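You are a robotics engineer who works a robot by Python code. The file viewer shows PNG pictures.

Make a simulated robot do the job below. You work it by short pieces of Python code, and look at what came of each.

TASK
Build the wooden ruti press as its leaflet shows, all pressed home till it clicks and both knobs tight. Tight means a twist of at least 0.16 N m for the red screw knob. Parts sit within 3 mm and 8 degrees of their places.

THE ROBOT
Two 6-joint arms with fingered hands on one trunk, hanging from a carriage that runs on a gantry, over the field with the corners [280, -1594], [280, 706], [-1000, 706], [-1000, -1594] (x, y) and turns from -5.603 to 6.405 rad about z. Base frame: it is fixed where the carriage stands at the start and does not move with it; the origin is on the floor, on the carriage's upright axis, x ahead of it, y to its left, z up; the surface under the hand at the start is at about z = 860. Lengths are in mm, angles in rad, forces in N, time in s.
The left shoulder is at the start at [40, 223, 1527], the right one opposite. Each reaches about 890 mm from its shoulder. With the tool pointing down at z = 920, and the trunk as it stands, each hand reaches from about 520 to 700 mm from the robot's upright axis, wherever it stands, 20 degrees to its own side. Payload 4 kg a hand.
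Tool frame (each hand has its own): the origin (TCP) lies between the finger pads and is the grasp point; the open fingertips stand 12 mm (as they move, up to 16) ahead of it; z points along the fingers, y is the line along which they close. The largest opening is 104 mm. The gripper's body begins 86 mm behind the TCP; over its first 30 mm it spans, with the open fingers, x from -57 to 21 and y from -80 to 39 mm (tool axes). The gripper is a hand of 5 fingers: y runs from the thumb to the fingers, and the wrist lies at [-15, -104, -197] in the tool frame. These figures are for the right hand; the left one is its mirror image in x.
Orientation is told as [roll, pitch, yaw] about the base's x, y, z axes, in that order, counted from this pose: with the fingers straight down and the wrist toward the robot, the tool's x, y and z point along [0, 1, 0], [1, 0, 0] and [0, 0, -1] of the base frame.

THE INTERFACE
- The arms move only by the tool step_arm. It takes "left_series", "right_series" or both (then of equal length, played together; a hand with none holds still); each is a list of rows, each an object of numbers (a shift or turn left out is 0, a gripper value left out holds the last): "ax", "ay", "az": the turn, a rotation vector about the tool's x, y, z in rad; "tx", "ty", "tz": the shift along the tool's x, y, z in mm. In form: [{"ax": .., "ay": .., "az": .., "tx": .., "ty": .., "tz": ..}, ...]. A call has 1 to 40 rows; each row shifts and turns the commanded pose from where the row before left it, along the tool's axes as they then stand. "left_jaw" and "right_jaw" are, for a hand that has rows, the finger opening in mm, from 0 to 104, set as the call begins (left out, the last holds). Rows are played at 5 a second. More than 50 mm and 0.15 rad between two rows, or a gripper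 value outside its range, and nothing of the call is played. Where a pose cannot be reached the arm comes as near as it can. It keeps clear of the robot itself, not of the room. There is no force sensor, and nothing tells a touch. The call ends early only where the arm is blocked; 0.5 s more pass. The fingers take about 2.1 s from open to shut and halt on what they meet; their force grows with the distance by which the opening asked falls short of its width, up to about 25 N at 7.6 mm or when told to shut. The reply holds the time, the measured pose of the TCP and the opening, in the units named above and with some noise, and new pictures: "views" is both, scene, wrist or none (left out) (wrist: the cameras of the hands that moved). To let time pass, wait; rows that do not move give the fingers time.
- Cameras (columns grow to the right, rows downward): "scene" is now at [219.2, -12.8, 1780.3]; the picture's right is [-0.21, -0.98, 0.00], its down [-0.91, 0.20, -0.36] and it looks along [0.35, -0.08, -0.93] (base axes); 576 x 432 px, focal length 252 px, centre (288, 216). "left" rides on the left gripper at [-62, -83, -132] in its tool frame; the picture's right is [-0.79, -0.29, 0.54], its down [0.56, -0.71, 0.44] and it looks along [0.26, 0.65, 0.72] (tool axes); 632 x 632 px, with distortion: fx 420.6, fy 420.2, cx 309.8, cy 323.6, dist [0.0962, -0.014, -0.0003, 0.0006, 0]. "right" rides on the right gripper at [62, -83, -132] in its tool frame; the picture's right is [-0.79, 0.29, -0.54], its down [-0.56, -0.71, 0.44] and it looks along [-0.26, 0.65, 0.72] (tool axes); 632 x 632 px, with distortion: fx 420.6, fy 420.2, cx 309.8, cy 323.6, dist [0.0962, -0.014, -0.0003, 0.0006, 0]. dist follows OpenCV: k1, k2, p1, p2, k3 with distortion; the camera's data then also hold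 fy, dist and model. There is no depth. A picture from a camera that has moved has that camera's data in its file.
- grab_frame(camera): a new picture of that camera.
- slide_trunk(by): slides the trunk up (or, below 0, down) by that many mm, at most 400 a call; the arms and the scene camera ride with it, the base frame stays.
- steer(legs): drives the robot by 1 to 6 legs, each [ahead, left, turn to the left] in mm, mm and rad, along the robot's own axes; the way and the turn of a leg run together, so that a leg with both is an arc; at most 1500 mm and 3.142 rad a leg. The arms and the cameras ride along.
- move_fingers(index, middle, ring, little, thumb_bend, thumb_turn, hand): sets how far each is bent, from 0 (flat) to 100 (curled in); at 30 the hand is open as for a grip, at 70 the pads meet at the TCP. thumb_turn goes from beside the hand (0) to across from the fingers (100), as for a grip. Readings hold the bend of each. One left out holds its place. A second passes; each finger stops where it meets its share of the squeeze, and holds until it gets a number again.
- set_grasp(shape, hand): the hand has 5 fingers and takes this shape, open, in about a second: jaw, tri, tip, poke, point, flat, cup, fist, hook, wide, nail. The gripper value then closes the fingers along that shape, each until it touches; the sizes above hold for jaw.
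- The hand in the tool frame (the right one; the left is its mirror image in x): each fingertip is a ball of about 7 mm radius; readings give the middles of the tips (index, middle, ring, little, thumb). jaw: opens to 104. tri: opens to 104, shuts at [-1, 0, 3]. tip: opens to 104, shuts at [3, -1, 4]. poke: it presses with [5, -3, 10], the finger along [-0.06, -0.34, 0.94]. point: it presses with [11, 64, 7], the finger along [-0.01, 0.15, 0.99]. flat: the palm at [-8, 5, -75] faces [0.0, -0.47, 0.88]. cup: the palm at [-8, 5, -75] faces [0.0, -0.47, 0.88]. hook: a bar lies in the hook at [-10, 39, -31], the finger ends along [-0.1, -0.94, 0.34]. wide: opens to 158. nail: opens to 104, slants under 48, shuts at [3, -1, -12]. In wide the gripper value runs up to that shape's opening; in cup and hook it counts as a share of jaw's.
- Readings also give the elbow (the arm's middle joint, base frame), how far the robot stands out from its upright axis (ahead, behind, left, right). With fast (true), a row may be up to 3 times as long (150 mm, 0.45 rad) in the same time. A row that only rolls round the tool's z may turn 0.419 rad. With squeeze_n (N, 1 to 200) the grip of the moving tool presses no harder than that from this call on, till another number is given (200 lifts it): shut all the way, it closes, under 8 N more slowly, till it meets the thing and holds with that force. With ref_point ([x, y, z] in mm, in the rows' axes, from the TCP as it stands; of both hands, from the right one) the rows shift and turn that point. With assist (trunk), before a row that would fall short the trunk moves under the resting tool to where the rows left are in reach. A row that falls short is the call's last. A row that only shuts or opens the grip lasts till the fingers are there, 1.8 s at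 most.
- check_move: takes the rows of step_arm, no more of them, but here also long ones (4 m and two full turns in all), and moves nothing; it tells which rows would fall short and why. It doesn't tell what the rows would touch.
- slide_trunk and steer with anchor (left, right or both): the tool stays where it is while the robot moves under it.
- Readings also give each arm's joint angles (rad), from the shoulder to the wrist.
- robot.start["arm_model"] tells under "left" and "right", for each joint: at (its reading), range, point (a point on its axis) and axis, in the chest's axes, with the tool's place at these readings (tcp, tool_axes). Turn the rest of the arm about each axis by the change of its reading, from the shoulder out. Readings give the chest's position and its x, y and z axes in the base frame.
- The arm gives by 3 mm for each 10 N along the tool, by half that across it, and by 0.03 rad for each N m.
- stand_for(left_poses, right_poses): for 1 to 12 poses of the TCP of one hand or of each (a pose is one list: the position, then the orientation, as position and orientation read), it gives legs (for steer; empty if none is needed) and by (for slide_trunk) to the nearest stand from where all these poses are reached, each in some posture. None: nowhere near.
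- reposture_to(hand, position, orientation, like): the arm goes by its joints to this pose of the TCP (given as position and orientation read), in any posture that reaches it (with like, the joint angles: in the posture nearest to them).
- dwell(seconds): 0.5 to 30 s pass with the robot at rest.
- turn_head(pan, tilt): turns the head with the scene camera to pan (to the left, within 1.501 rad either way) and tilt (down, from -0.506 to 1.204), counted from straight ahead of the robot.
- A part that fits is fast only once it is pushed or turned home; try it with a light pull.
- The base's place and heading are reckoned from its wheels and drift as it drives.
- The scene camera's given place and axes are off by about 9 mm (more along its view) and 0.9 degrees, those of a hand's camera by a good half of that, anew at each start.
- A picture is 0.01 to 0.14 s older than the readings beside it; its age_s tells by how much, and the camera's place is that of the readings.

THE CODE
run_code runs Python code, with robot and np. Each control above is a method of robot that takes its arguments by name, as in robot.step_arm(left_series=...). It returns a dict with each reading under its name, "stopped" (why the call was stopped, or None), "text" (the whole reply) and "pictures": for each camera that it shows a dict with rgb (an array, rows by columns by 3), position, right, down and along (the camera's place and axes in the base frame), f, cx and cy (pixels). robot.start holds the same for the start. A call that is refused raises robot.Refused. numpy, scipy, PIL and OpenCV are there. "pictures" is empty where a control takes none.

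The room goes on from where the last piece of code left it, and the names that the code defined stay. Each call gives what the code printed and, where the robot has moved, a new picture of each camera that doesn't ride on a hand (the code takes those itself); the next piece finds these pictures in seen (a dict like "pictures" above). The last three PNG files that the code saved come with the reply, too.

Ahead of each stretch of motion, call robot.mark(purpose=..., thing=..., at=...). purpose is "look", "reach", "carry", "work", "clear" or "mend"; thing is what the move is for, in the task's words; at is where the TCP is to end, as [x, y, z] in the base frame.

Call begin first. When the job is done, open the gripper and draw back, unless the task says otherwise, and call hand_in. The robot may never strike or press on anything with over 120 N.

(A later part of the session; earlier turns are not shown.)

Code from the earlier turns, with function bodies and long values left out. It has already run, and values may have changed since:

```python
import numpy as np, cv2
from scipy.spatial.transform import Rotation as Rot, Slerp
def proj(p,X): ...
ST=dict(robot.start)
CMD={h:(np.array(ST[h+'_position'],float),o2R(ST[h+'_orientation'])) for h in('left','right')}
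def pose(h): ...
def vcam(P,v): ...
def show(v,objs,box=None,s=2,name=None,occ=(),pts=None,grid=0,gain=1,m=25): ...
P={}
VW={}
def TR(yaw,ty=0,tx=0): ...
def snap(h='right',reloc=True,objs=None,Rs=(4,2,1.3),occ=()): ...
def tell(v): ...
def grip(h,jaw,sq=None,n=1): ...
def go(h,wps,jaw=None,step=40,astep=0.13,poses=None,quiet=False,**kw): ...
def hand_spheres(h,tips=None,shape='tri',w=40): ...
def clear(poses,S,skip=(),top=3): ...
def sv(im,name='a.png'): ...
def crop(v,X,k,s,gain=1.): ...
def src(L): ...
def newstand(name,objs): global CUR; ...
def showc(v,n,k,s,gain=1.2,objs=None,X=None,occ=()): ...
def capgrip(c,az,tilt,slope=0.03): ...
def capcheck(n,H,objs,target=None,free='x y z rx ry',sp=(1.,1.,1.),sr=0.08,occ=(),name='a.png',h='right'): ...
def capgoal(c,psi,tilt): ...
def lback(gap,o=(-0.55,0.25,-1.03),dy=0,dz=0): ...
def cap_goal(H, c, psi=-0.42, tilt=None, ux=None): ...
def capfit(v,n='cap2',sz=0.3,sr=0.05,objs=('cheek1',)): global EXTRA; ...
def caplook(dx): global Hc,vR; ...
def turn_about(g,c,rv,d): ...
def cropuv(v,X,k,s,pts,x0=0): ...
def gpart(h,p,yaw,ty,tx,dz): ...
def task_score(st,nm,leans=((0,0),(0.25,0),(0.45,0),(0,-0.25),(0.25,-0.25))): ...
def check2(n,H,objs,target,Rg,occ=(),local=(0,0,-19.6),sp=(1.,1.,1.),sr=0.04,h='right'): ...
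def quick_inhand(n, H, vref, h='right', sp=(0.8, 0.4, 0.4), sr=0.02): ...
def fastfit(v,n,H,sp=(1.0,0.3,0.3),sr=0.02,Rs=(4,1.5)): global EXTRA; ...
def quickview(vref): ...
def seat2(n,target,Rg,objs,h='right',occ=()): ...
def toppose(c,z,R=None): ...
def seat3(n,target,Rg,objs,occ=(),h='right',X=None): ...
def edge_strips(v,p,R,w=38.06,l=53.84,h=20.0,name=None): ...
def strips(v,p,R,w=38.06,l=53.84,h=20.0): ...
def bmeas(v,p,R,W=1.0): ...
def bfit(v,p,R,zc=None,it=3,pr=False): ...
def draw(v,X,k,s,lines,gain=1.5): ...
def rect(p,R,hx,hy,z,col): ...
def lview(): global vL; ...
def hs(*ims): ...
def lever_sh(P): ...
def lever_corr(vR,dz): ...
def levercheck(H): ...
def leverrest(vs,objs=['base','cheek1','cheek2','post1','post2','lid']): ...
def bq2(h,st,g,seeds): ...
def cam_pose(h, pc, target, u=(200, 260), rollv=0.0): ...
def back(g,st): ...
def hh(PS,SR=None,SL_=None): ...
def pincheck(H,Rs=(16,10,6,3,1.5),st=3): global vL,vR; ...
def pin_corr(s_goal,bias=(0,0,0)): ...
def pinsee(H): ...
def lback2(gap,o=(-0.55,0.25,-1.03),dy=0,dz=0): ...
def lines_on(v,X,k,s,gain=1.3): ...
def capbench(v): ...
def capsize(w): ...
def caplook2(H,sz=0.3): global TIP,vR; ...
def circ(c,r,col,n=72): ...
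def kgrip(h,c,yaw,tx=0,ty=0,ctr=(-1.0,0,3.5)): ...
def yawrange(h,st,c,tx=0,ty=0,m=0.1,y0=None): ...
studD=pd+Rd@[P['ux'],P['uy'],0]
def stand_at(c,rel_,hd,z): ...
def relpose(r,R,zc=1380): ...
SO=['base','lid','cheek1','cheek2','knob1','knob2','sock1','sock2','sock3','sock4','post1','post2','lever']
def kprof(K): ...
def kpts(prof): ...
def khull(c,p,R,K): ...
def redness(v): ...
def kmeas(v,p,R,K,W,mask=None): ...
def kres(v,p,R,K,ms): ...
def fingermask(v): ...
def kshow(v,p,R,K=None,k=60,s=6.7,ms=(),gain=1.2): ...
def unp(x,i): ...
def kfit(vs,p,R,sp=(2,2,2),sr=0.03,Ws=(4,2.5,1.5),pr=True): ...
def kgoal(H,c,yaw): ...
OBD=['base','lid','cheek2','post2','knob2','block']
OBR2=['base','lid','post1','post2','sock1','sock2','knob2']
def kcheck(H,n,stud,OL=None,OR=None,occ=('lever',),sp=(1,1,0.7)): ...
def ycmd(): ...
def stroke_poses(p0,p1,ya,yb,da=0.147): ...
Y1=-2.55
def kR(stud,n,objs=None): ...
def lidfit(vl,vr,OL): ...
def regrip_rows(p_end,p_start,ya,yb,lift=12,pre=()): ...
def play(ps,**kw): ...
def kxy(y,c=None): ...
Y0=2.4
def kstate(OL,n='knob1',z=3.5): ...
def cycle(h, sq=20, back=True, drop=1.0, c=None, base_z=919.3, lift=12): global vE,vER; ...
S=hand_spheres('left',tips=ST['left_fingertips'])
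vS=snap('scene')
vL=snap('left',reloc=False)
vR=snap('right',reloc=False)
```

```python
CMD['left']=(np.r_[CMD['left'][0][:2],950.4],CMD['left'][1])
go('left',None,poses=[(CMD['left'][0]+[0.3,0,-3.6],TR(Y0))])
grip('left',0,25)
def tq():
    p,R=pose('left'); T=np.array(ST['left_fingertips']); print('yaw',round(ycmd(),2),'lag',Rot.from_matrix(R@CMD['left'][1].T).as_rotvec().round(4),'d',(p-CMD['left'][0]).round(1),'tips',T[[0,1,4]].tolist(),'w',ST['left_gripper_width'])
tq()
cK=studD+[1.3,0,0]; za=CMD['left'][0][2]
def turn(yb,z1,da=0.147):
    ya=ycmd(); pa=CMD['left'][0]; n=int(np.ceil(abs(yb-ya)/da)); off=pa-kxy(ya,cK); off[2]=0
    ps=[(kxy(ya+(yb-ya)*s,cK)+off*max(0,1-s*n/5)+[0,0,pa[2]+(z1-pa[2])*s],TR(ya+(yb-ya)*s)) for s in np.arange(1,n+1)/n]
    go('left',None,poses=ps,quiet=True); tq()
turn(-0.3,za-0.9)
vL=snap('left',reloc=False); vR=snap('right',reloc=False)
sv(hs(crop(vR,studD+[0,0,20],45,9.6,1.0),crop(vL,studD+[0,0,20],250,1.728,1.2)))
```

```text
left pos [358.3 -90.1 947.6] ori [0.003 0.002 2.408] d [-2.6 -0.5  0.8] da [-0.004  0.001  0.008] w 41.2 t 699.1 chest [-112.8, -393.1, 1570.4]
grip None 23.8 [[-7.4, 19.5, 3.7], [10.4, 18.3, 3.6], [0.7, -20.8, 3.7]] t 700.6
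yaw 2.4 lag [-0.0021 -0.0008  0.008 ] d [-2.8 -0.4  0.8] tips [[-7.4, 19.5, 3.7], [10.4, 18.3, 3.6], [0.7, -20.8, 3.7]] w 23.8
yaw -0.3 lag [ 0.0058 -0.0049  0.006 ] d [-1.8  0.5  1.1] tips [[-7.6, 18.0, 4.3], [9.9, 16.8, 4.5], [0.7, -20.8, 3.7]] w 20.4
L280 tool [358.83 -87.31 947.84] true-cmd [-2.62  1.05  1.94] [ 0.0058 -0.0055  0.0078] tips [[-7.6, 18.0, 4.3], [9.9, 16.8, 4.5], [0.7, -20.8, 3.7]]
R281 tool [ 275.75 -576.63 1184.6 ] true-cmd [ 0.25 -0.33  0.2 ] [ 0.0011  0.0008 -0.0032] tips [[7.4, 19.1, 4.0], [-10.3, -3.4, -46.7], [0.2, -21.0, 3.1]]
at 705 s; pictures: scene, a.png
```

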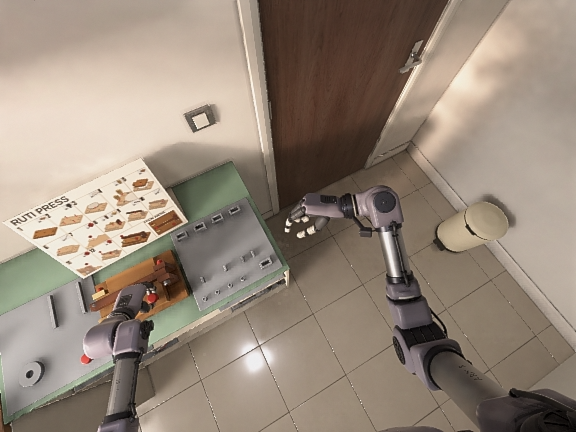

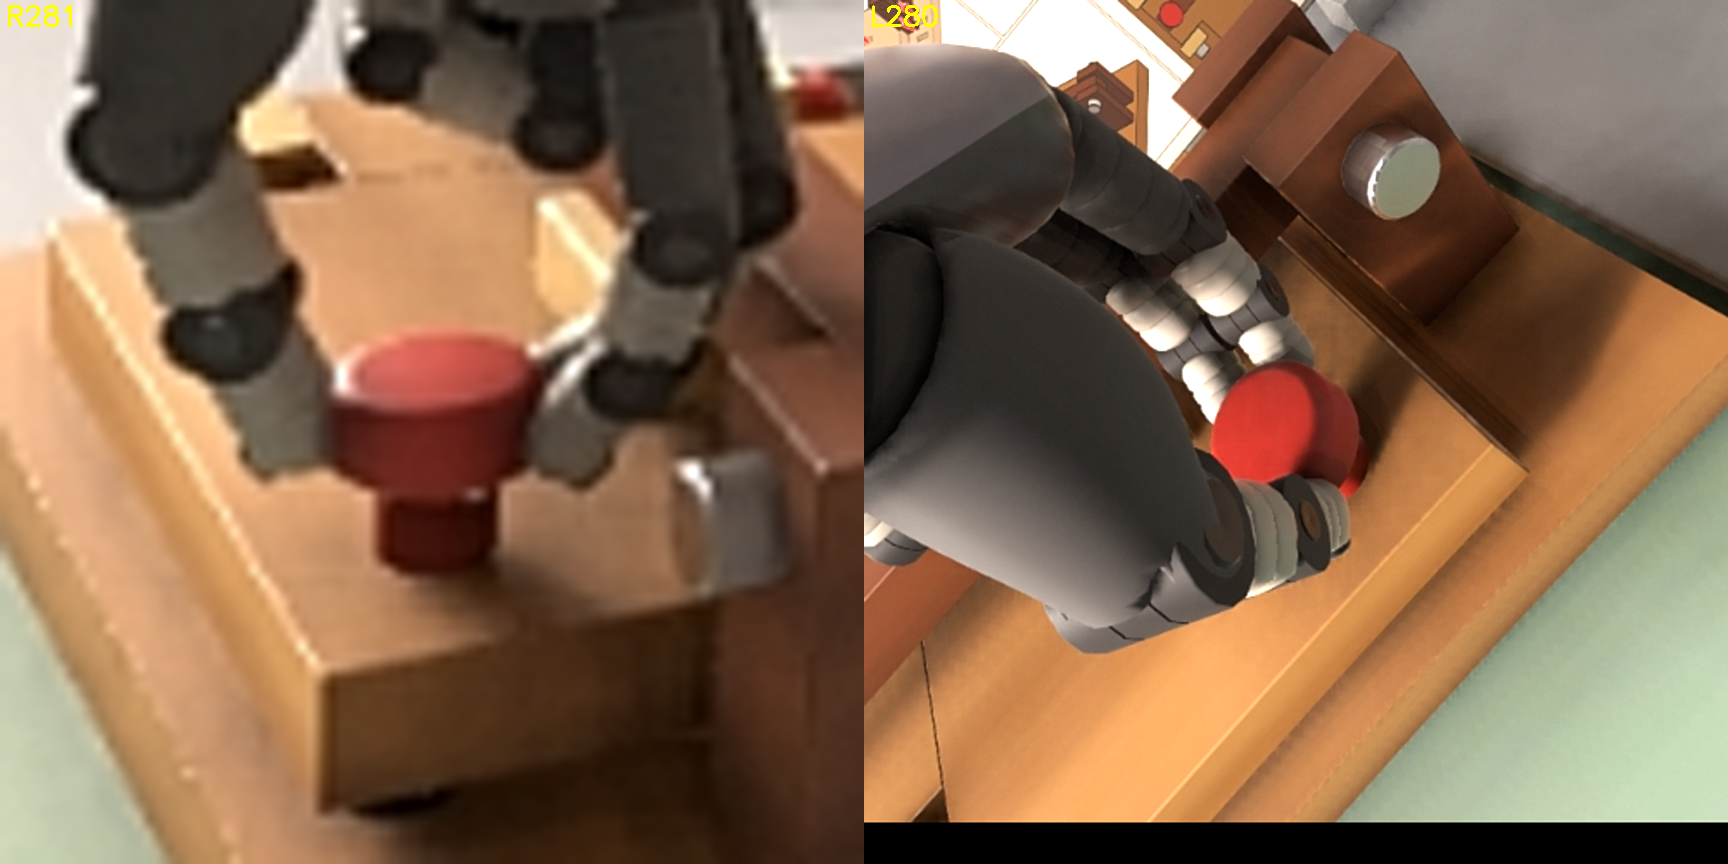

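```python
turn(-1.3,CMD['left'][0][2]-0.2)
print(ST['left_joint angles'])
```

```text
yaw -1.3 lag [-0.0014 -0.0025  0.007 ] d [-2.2  0.4  1.4] tips [[-7.6, 18.0, 4.3], [9.5, 17.0, 3.1], [0.7, -20.8, 3.7]] w 20.4
[-0.044, 0.583, 0.0, 1.321, 1.262, -1.121, -1.395]
at 707 s; pictures: scene
```

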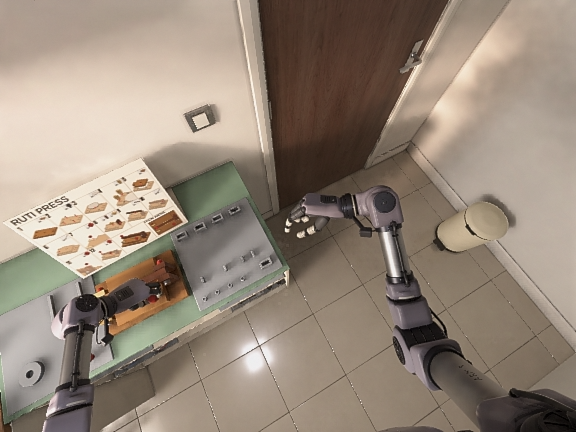

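```python
turn(-2.0,CMD['left'][0][2]-0.1)
vL=snap('left',reloc=False); vR=snap('right',reloc=False)
d,s=kstate(['base','lid','cheek2','post2'],z=0.0)
```

```text
yaw -2.0 lag [-0.005   0.0012  0.006 ] d [-1.7 -0.2  1.2] tips [[-6.7, 18.5, 4.8], [9.5, 17.0, 3.1], [-0.4, -18.6, 2.7]] w 20.9
L282 tool [360.22 -88.51 947.31] true-cmd [-2.56 -0.01  1.71] [-0.0058  0.0036  0.0056] tips [[-6.7, 18.5, 4.8], [9.5, 17.0, 3.1], [-0.4, -18.6, 2.7]]
R283 tool [ 275.65 -576.97 1184.56] true-cmd [ 0.15 -0.67  0.16] [ 0.0008  0.0009 -0.0033] tips [[7.4, 19.1, 4.0], [-10.3, -3.4, -46.7], [0.2, -21.0, 3.1]]
stud [359.73 -88.57 919.3 ] lid a -0.008 knob-stud [ 0.17 -0.02 -0.37] tool [359.93 -88.9  946.63] in hand [-0.13 -0.44 27.7 ] [0.69, 0.51]
at 708 s; pictures: scene, a.png
```

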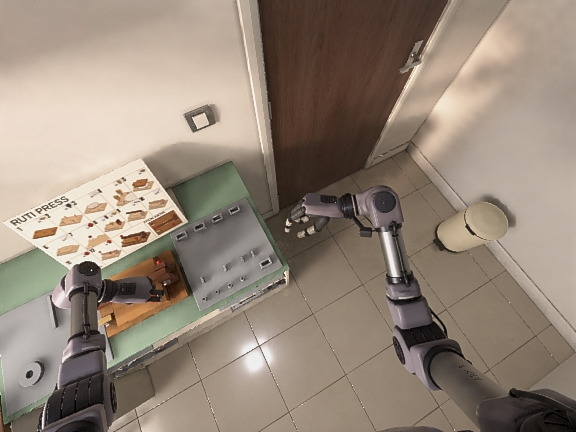

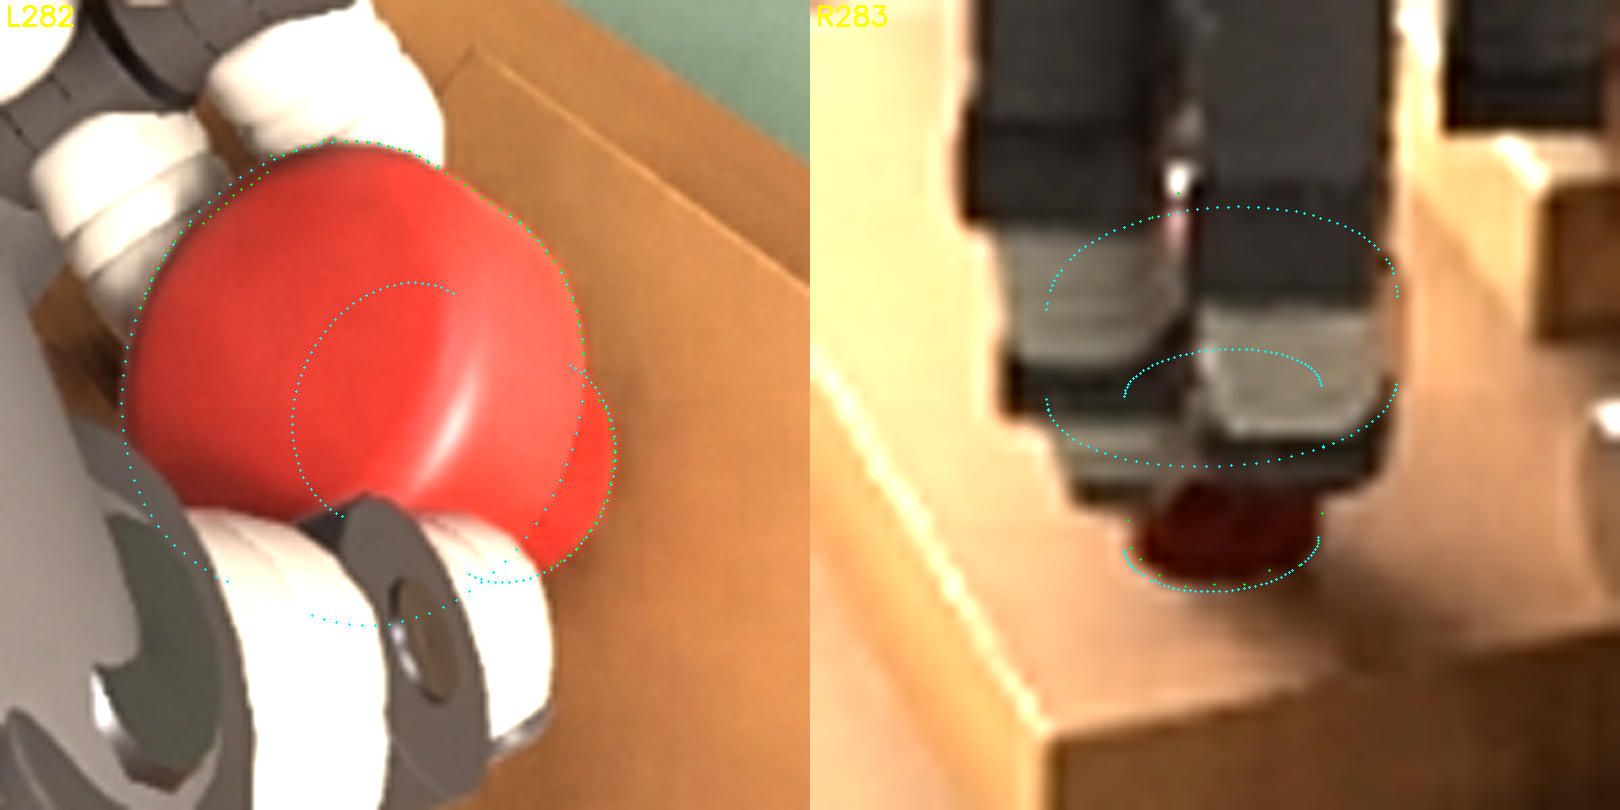

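```python
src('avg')
def enh(v,x0=225,y0=290,w=150,s=5.5,g=25):
    im=VW[v]['pic']['rgb'].astype(np.float32)
    out=[]
    r=im[...,0]; hp=cv2.GaussianBlur(r,(0,0),0.9)-cv2.GaussianBlur(r,(0,0),4)
    o=np.clip(128+hp*g,0,255).astype(np.uint8)[y0:y0+w,x0:x0+w]
    return cv2.cvtColor(cv2.resize(o,None,fx=s,fy=s,interpolation=cv2.INTER_CUBIC),cv2.COLOR_GRAY2RGB)
u=proj(vcam(P,vL),[studD+[0,0,22]])[0]; print(u)
x0,y0=int(u[0])-60,int(u[1])-60
sv(hs(enh('L278',x0,y0,120,5,60),enh('L280',x0,y0,120,5,60),enh('L282',x0,y0,120,5,60)))
```

```text
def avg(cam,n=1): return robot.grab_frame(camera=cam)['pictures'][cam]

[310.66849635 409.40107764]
at 708 s; pictures: a.png
```

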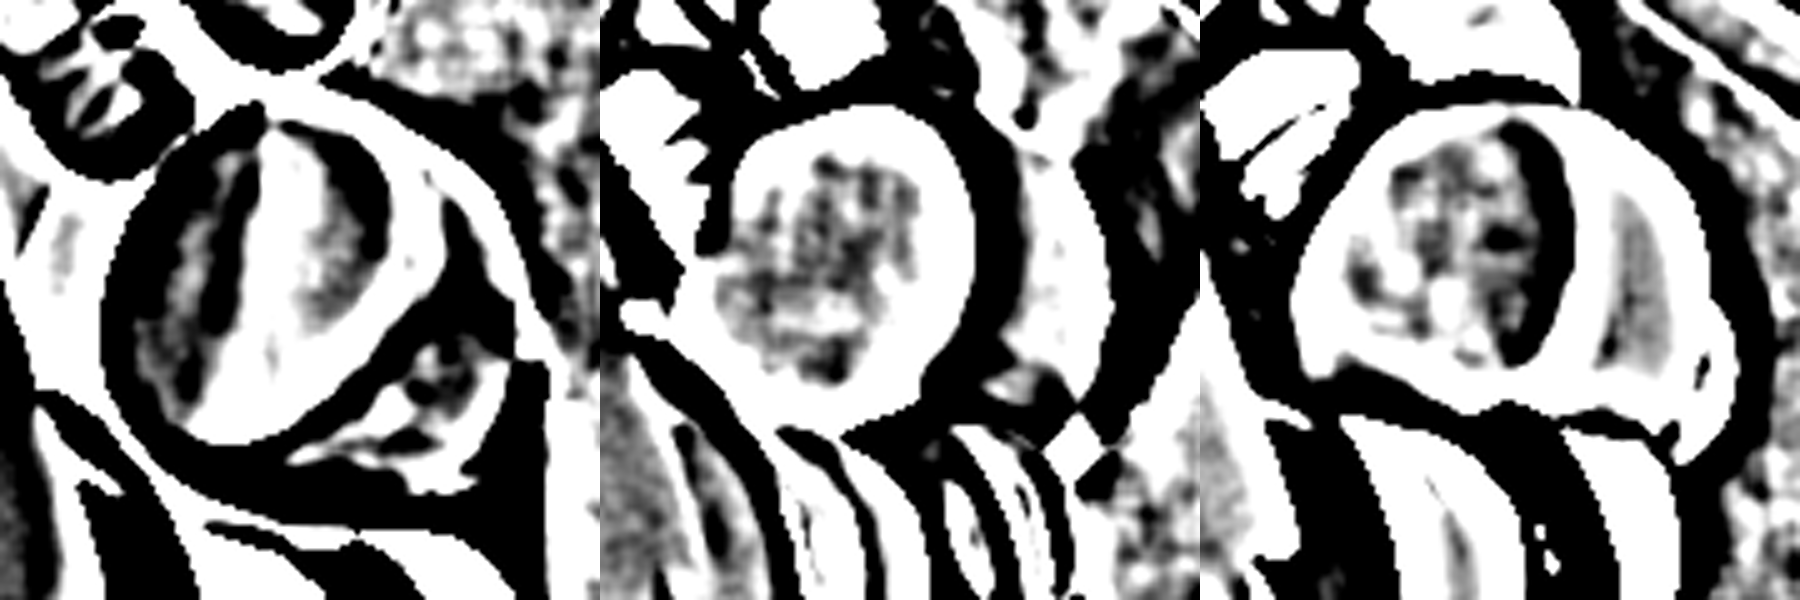

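```python
import time
t0=time.time()
F=[robot.grab_frame(camera='left')['pictures']['left']['rgb'].astype(np.float32) for i in range(12)]
print(time.time()-t0,[round(float((F[i]-F[0])[370:420,280:320].std()),2) for i in range(1,12)])
def enh2(im,x0,y0,w=120,s=6,g=40,ch=0,s0=0.7,s1=3):
    r=im[...,ch]; hp=cv2.GaussianBlur(r,(0,0),s0)-cv2.GaussianBlur(r,(0,0),s1)
    o=np.clip(128+hp*g,0,255).astype(np.uint8)[y0:y0+w,x0:x0+w]
    return cv2.cvtColor(cv2.resize(o,None,fx=s,fy=s,interpolation=cv2.INTER_CUBIC),cv2.COLOR_GRAY2RGB)
A1=np.mean(F[:6],0); A2=np.mean(F[6:],0)
sv(hs(enh2(A1,x0,y0),enh2(A2,x0,y0)))
```

```text
10.200177907943726 [3.28, 1.17, 2.9, 4.22, 3.65, 4.1, 2.89, 7.13, 2.14, 3.95, 1.65]
at 708 s; pictures: a.png
```

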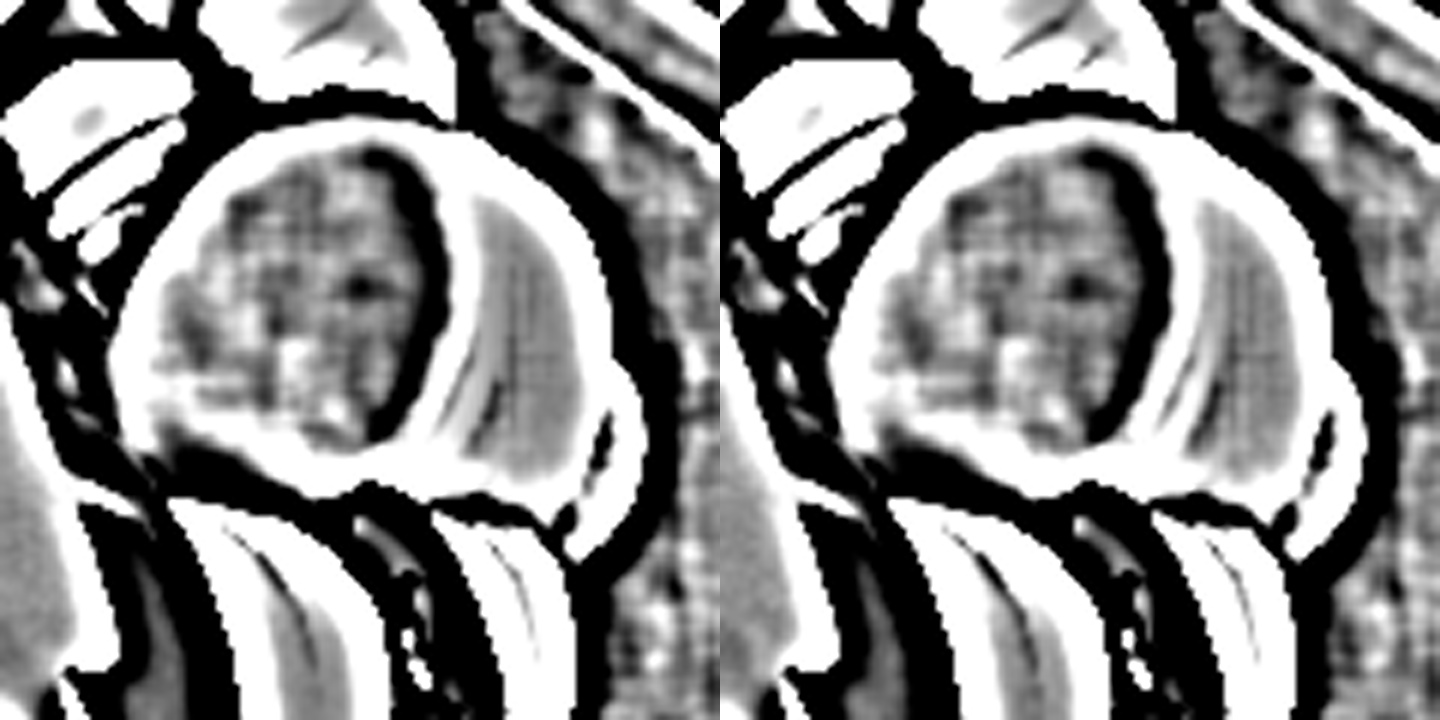

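```python
turn(-2.55,CMD['left'][0][2]-0.1)
vL=snap('left',reloc=False); vR=snap('right',reloc=False)
A3=np.mean([robot.grab_frame(camera='left')['pictures']['left']['rgb'].astype(np.float32) for i in range(3)],0)
sv(hs(enh2(A1,x0,y0),enh2(A3,x0,y0)),'b.png')
d,s=kstate(['base','lid','cheek2','post2'],z=0.0)
```

```text
yaw -2.55 lag [-0.003  -0.0009  0.009 ] d [-2.  -0.3  1.2] tips [[-6.7, 18.5, 4.8], [9.5, 17.0, 3.1], [-0.4, -18.6, 2.7]] w 20.9
L284 tool [360.31 -89.44 946.2 ] true-cmd [-2.91 -0.9   0.7 ] [-0.003   0.0003  0.0069] tips [[-6.7, 18.5, 4.8], [9.5, 17.0, 3.1], [-0.4, -18.6, 2.7]]
R285 tool [ 275.52 -576.65 1184.44] true-cmd [ 0.02 -0.35  0.04] [ 0.0008  0.0011 -0.0031] tips [[7.4, 19.1, 4.0], [-10.3, -3.4, -46.7], [0.2, -21.0, 3.1]]
stud [360.01 -88.53 919.3 ] lid a -0.004 knob-stud [-0.14  0.67 -0.48] tool [359.96 -87.9  946.81] in hand [-0.16 -0.04 27.99] [0.39, 0.63]
at 710 s; pictures: scene, b.png, a.png
```

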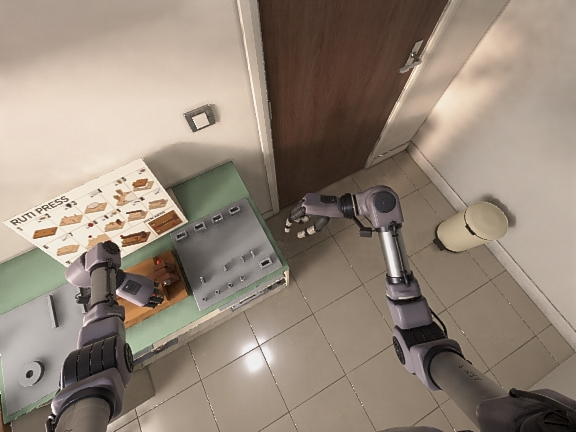

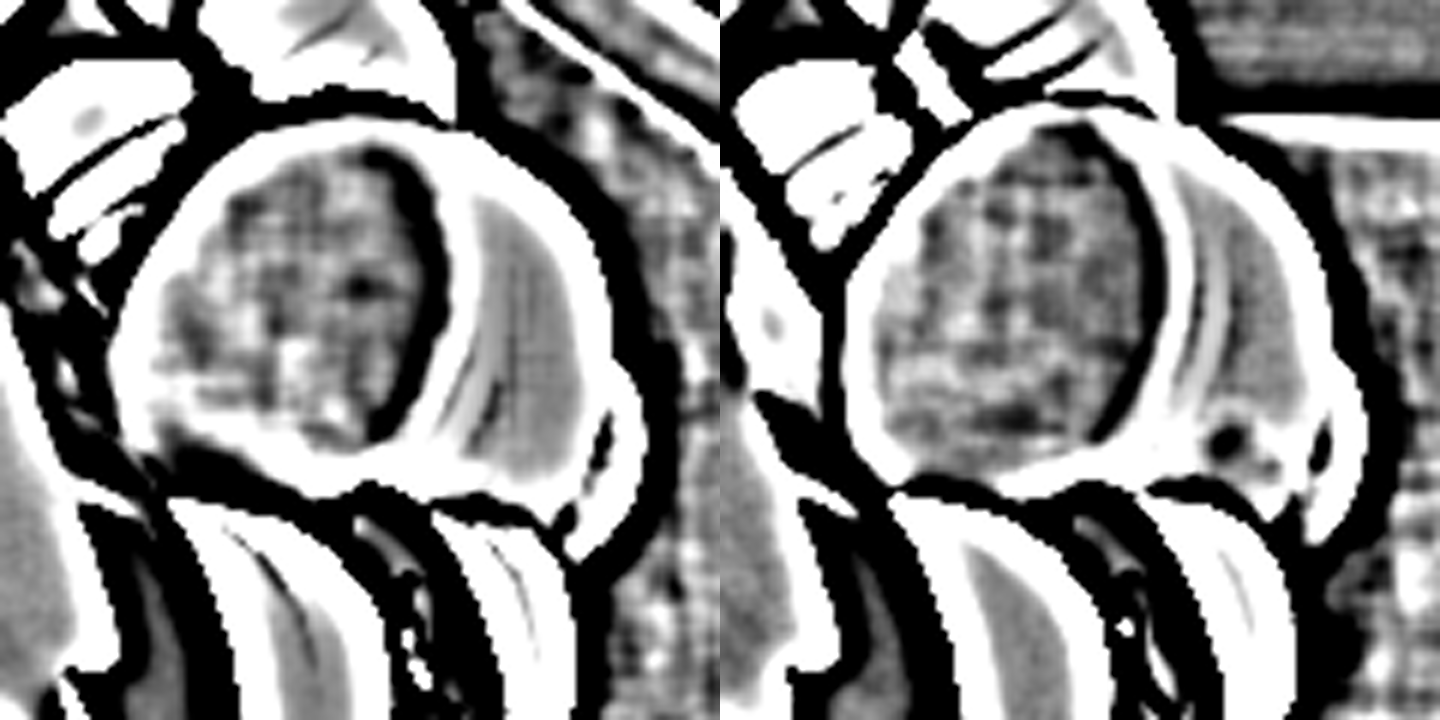

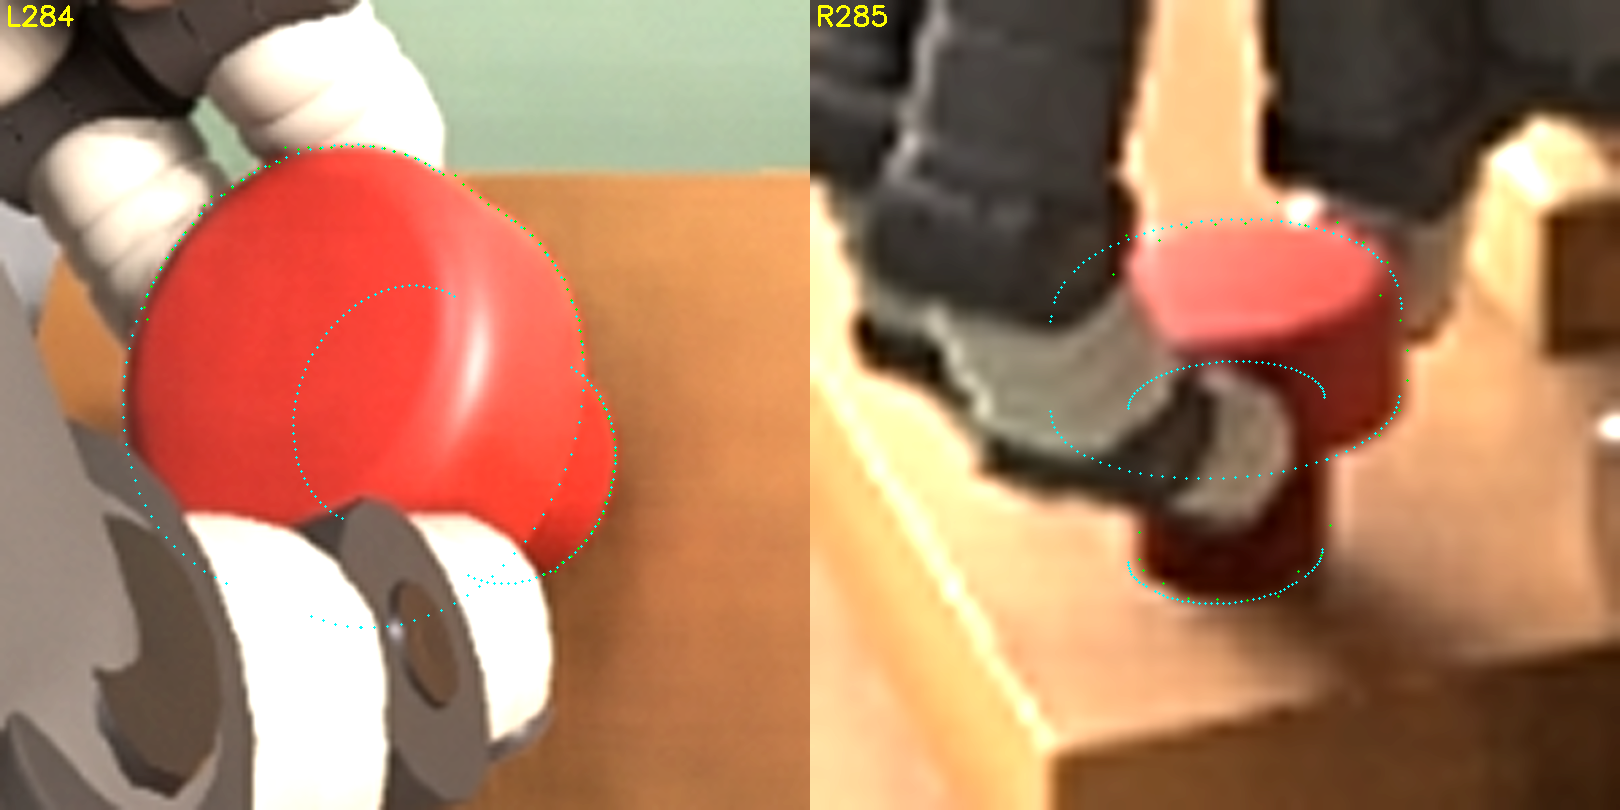

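```python
pe=CMD['left'][0].copy()
play(regrip_rows(pe,kxy(Y0,cK)+[0.7,0,pe[2]-0.6],Y1,Y0,12),left_jaw=40)
vL=snap('left',reloc=False); vR=snap('right',reloc=False)
d,s=kstate(['base','lid','cheek2','post2'],z=0.0)
```

```text
left pos [360.1 -89.5 944.7] ori [-0.001 -0.002  2.406] d [-2.5  0.1 -0.2] da [0.002 0.001 0.006] w 40.2 t 715.4 chest [-112.8, -393.1, 1570.4]
L286 tool [359.4  -88.64 945.6 ] true-cmd [-3.21  1.    0.7 ] [0.0011 0.0008 0.006 ] tips [[-7.8, 26.5, 3.7], [9.8, 27.6, 3.8], [-0.1, -28.5, 2.9]]
R287 tool [ 275.75 -576.65 1184.59] true-cmd [ 0.25 -0.35  0.19] [ 0.001   0.0008 -0.0033] tips [[7.4, 19.1, 4.0], [-10.3, -3.4, -46.7], [0.2, -21.0, 3.1]]
stud [360.08 -88.46 919.3 ] lid a -0.009 knob-stud [ 0.1   0.31 -0.19] tool [360.33 -88.05 946.1 ] in hand [ 0.13 -0.03 26.99] [0.56, 0.35]
at 715 s; pictures: scene, a.png
```

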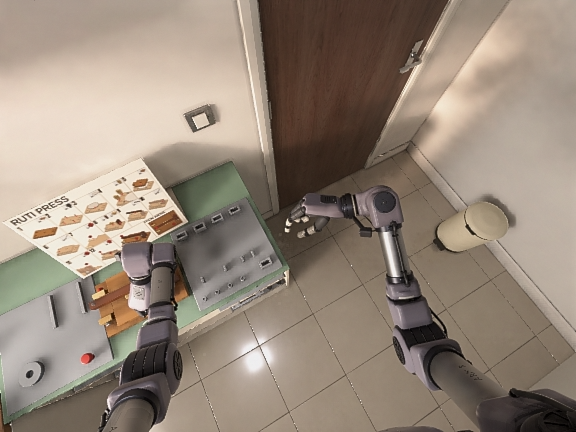

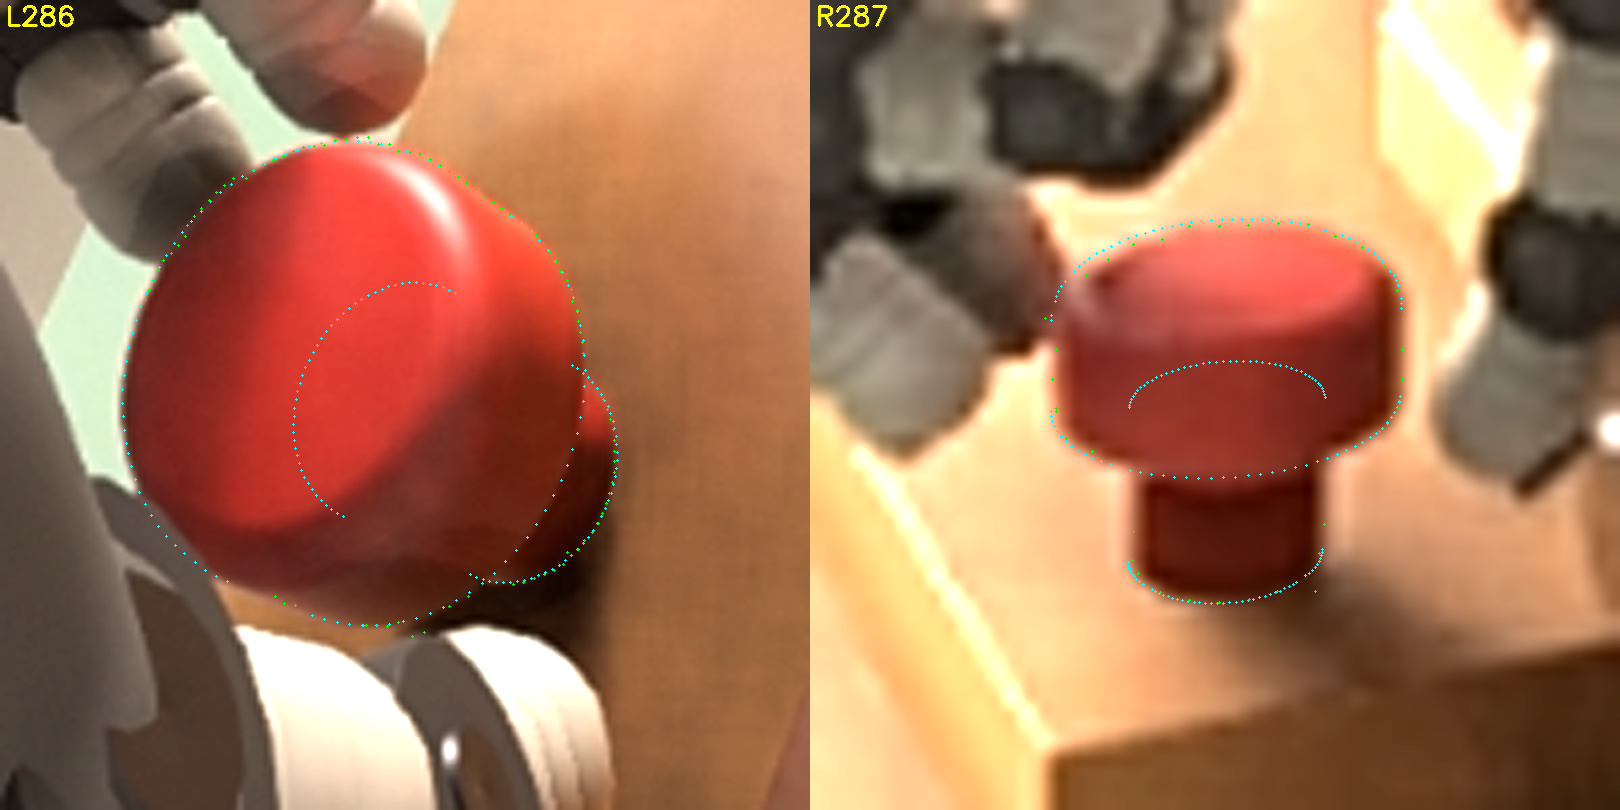

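```python
grip('left',0,25); tq(); g0=snap('left',reloc=False)
turn(1.3,CMD['left'][0][2]-0.2); g1=snap('left',reloc=False); vR=snap('right',reloc=False)
def fcrop(v): 
    im=VW[v]['pic']['rgb']; return cv2.resize(im[270:520,170:420],None,fx=3.2,fy=3.2,interpolation=cv2.INTER_CUBIC)
def gridded(o):
    o=o.copy()
    for k in range(0,800,50): o[k,::4]=(0,255,255); o[::4,k]=(0,255,255)
    return o
sv(hs(gridded(fcrop(g0)),gridded(fcrop(g1))))
```

```text
grip None 21.4 [[-6.9, 18.8, 3.4], [10.3, 18.9, 4.4], [-0.6, -19.7, 2.6]] t 716.9
yaw 2.4 lag [0.0006 0.0022 0.006 ] d [-2.   0.3 -0.2] tips [[-6.9, 18.8, 3.4], [10.3, 18.9, 4.4], [-0.6, -19.7, 2.6]] w 21.4
L288 tool [359.74 -88.49 946.29] true-cmd [-2.87  1.15  1.39] [0.0016 0.0027 0.008 ] tips [[-6.9, 18.8, 3.4], [10.3, 18.9, 4.4], [-0.6, -19.7, 2.6]]
yaw 1.3 lag [0.003  0.0075 0.016 ] d [-4.1  0.3  1.3] tips [[-6.9, 18.8, 3.4], [10.0, 14.6, 1.8], [-9.2, -18.4, 2.4]] w 21.1
L289 tool [357.94 -87.58 945.7 ] true-cmd [-3.65  1.47  1.  ] [0.0035 0.0066 0.0193] tips [[-6.9, 18.8, 3.4], [10.0, 14.6, 1.8], [-9.2, -18.4, 2.4]]
R290 tool [ 274.79 -575.54 1184.52] true-cmd [-0.71  0.76  0.12] [ 0.0002  0.0027 -0.0004] tips [[7.4, 19.1, 4.0], [-10.3, -3.4, -46.7], [0.2, -21.0, 3.1]]
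at 719 s; pictures: scene, a.png
```

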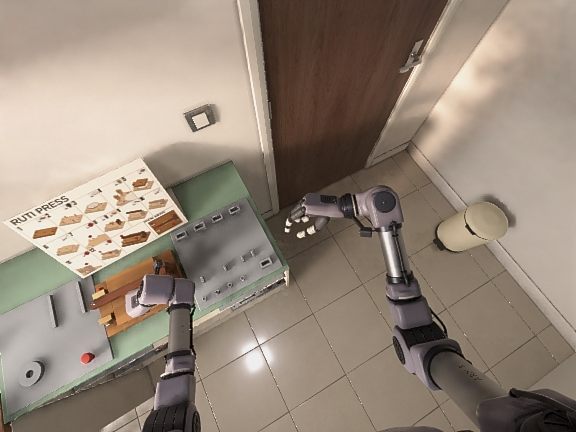

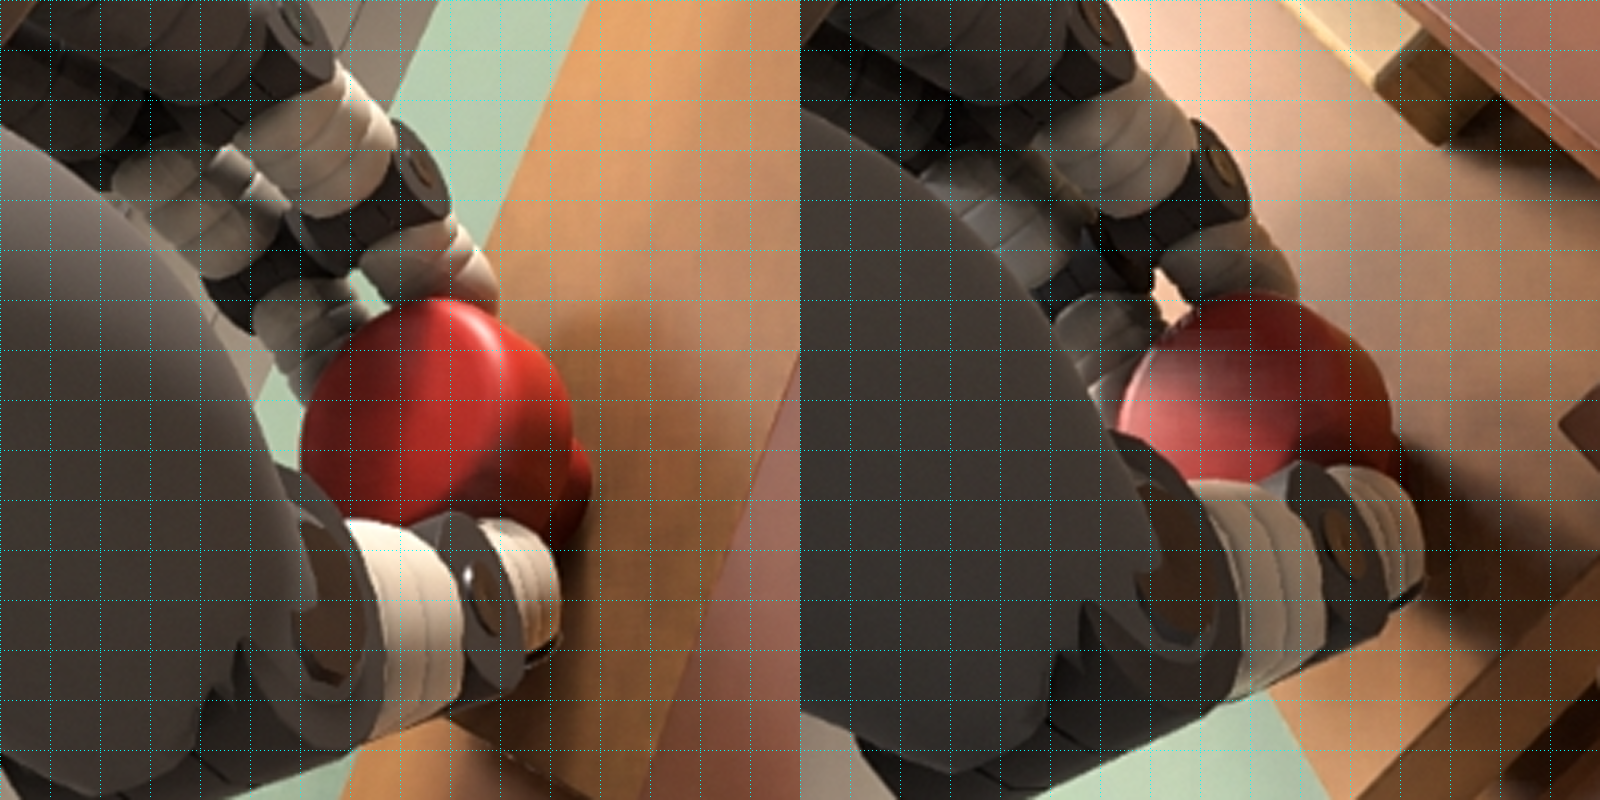

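```python
print(OBR2,OBD,SO)
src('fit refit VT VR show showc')
a=VW['R287']['pic']['rgb']; b=VW['R290']['pic']['rgb']
u=proj(vcam(P,'R287'),[np.array([420,-60,900.])])[0]; x,y=int(u[0]),int(u[1]); print(x,y)
ca=cv2.resize(a[y-90:y+90,x-110:x+110],None,fx=4,fy=4,interpolation=cv2.INTER_CUBIC); cb=cv2.resize(b[y-90:y+90,x-110:x+110],None,fx=4,fy=4,interpolation=cv2.INTER_CUBIC)
g=lambda i:cv2.cvtColor(i,cv2.COLOR_RGB2GRAY)
sv(hs(cb,np.dstack([g(ca),g(cb),g(cb)])))
```

```text
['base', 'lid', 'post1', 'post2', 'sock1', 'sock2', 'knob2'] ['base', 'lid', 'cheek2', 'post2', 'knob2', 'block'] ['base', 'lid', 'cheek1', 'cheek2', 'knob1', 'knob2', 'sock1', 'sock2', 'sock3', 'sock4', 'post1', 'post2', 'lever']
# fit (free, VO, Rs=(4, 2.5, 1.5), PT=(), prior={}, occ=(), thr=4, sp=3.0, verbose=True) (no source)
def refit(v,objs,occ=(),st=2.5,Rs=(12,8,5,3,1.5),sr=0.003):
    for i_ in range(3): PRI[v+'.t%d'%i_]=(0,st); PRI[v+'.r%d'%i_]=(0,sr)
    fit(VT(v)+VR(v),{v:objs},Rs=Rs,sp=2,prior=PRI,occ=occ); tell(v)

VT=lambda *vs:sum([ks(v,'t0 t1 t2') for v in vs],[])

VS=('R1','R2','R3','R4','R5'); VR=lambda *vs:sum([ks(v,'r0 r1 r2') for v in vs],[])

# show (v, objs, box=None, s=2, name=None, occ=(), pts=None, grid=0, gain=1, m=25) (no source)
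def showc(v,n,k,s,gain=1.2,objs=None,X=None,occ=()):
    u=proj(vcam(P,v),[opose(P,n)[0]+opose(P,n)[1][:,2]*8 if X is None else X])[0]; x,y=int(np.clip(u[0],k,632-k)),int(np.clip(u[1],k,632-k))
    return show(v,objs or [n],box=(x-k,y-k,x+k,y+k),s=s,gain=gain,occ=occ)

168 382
at 719 s; pictures: a.png
```

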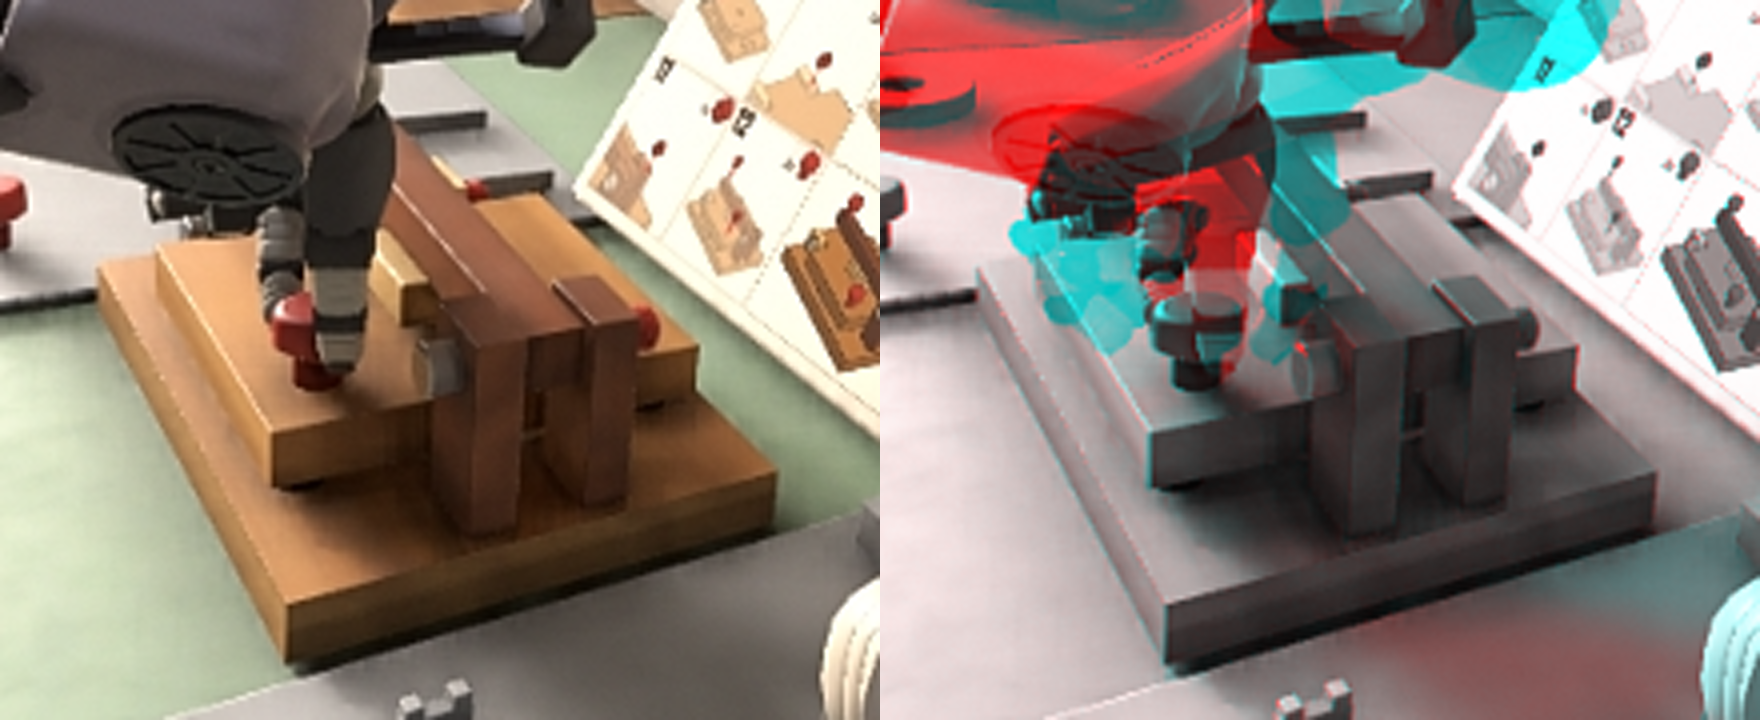

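```python
vL=g1
s=lidfit(vL,vR,['base','lid','cheek2','cheek1','post2'])
print(s, P['lid.x'],P['lid.y'],P['lid.a']); tell(vL); tell(vR)
sv(hs(show(vL,['base','lid','cheek2','cheek1','post2','block'],box=(0,0,632,632),s=1.4,occ=['lever','knob1']),showc(vR,'lid',100,4.42,1.0,objs=['base','lid','post1','post2','lever'])))
```

```text
[360.67894205 -88.12505294 919.3       ] 420.947485559852 -33.2243137372649 -0.0033954508052460647
L289 tool [359.02 -87.65 945.87] true-cmd [-2.57  1.39  1.17] [0.005  0.004  0.0164] tips [[-6.9, 18.8, 3.4], [10.0, 14.6, 1.8], [-9.2, -18.4, 2.4]]
R290 tool [ 275.37 -575.86 1184.5 ] true-cmd [-0.13  0.44  0.1 ] [ 0.0011  0.0027 -0.0031] tips [[7.4, 19.1, 4.0], [-10.3, -3.4, -46.7], [0.2, -21.0, 3.1]]
at 719 s; pictures: a.png
```

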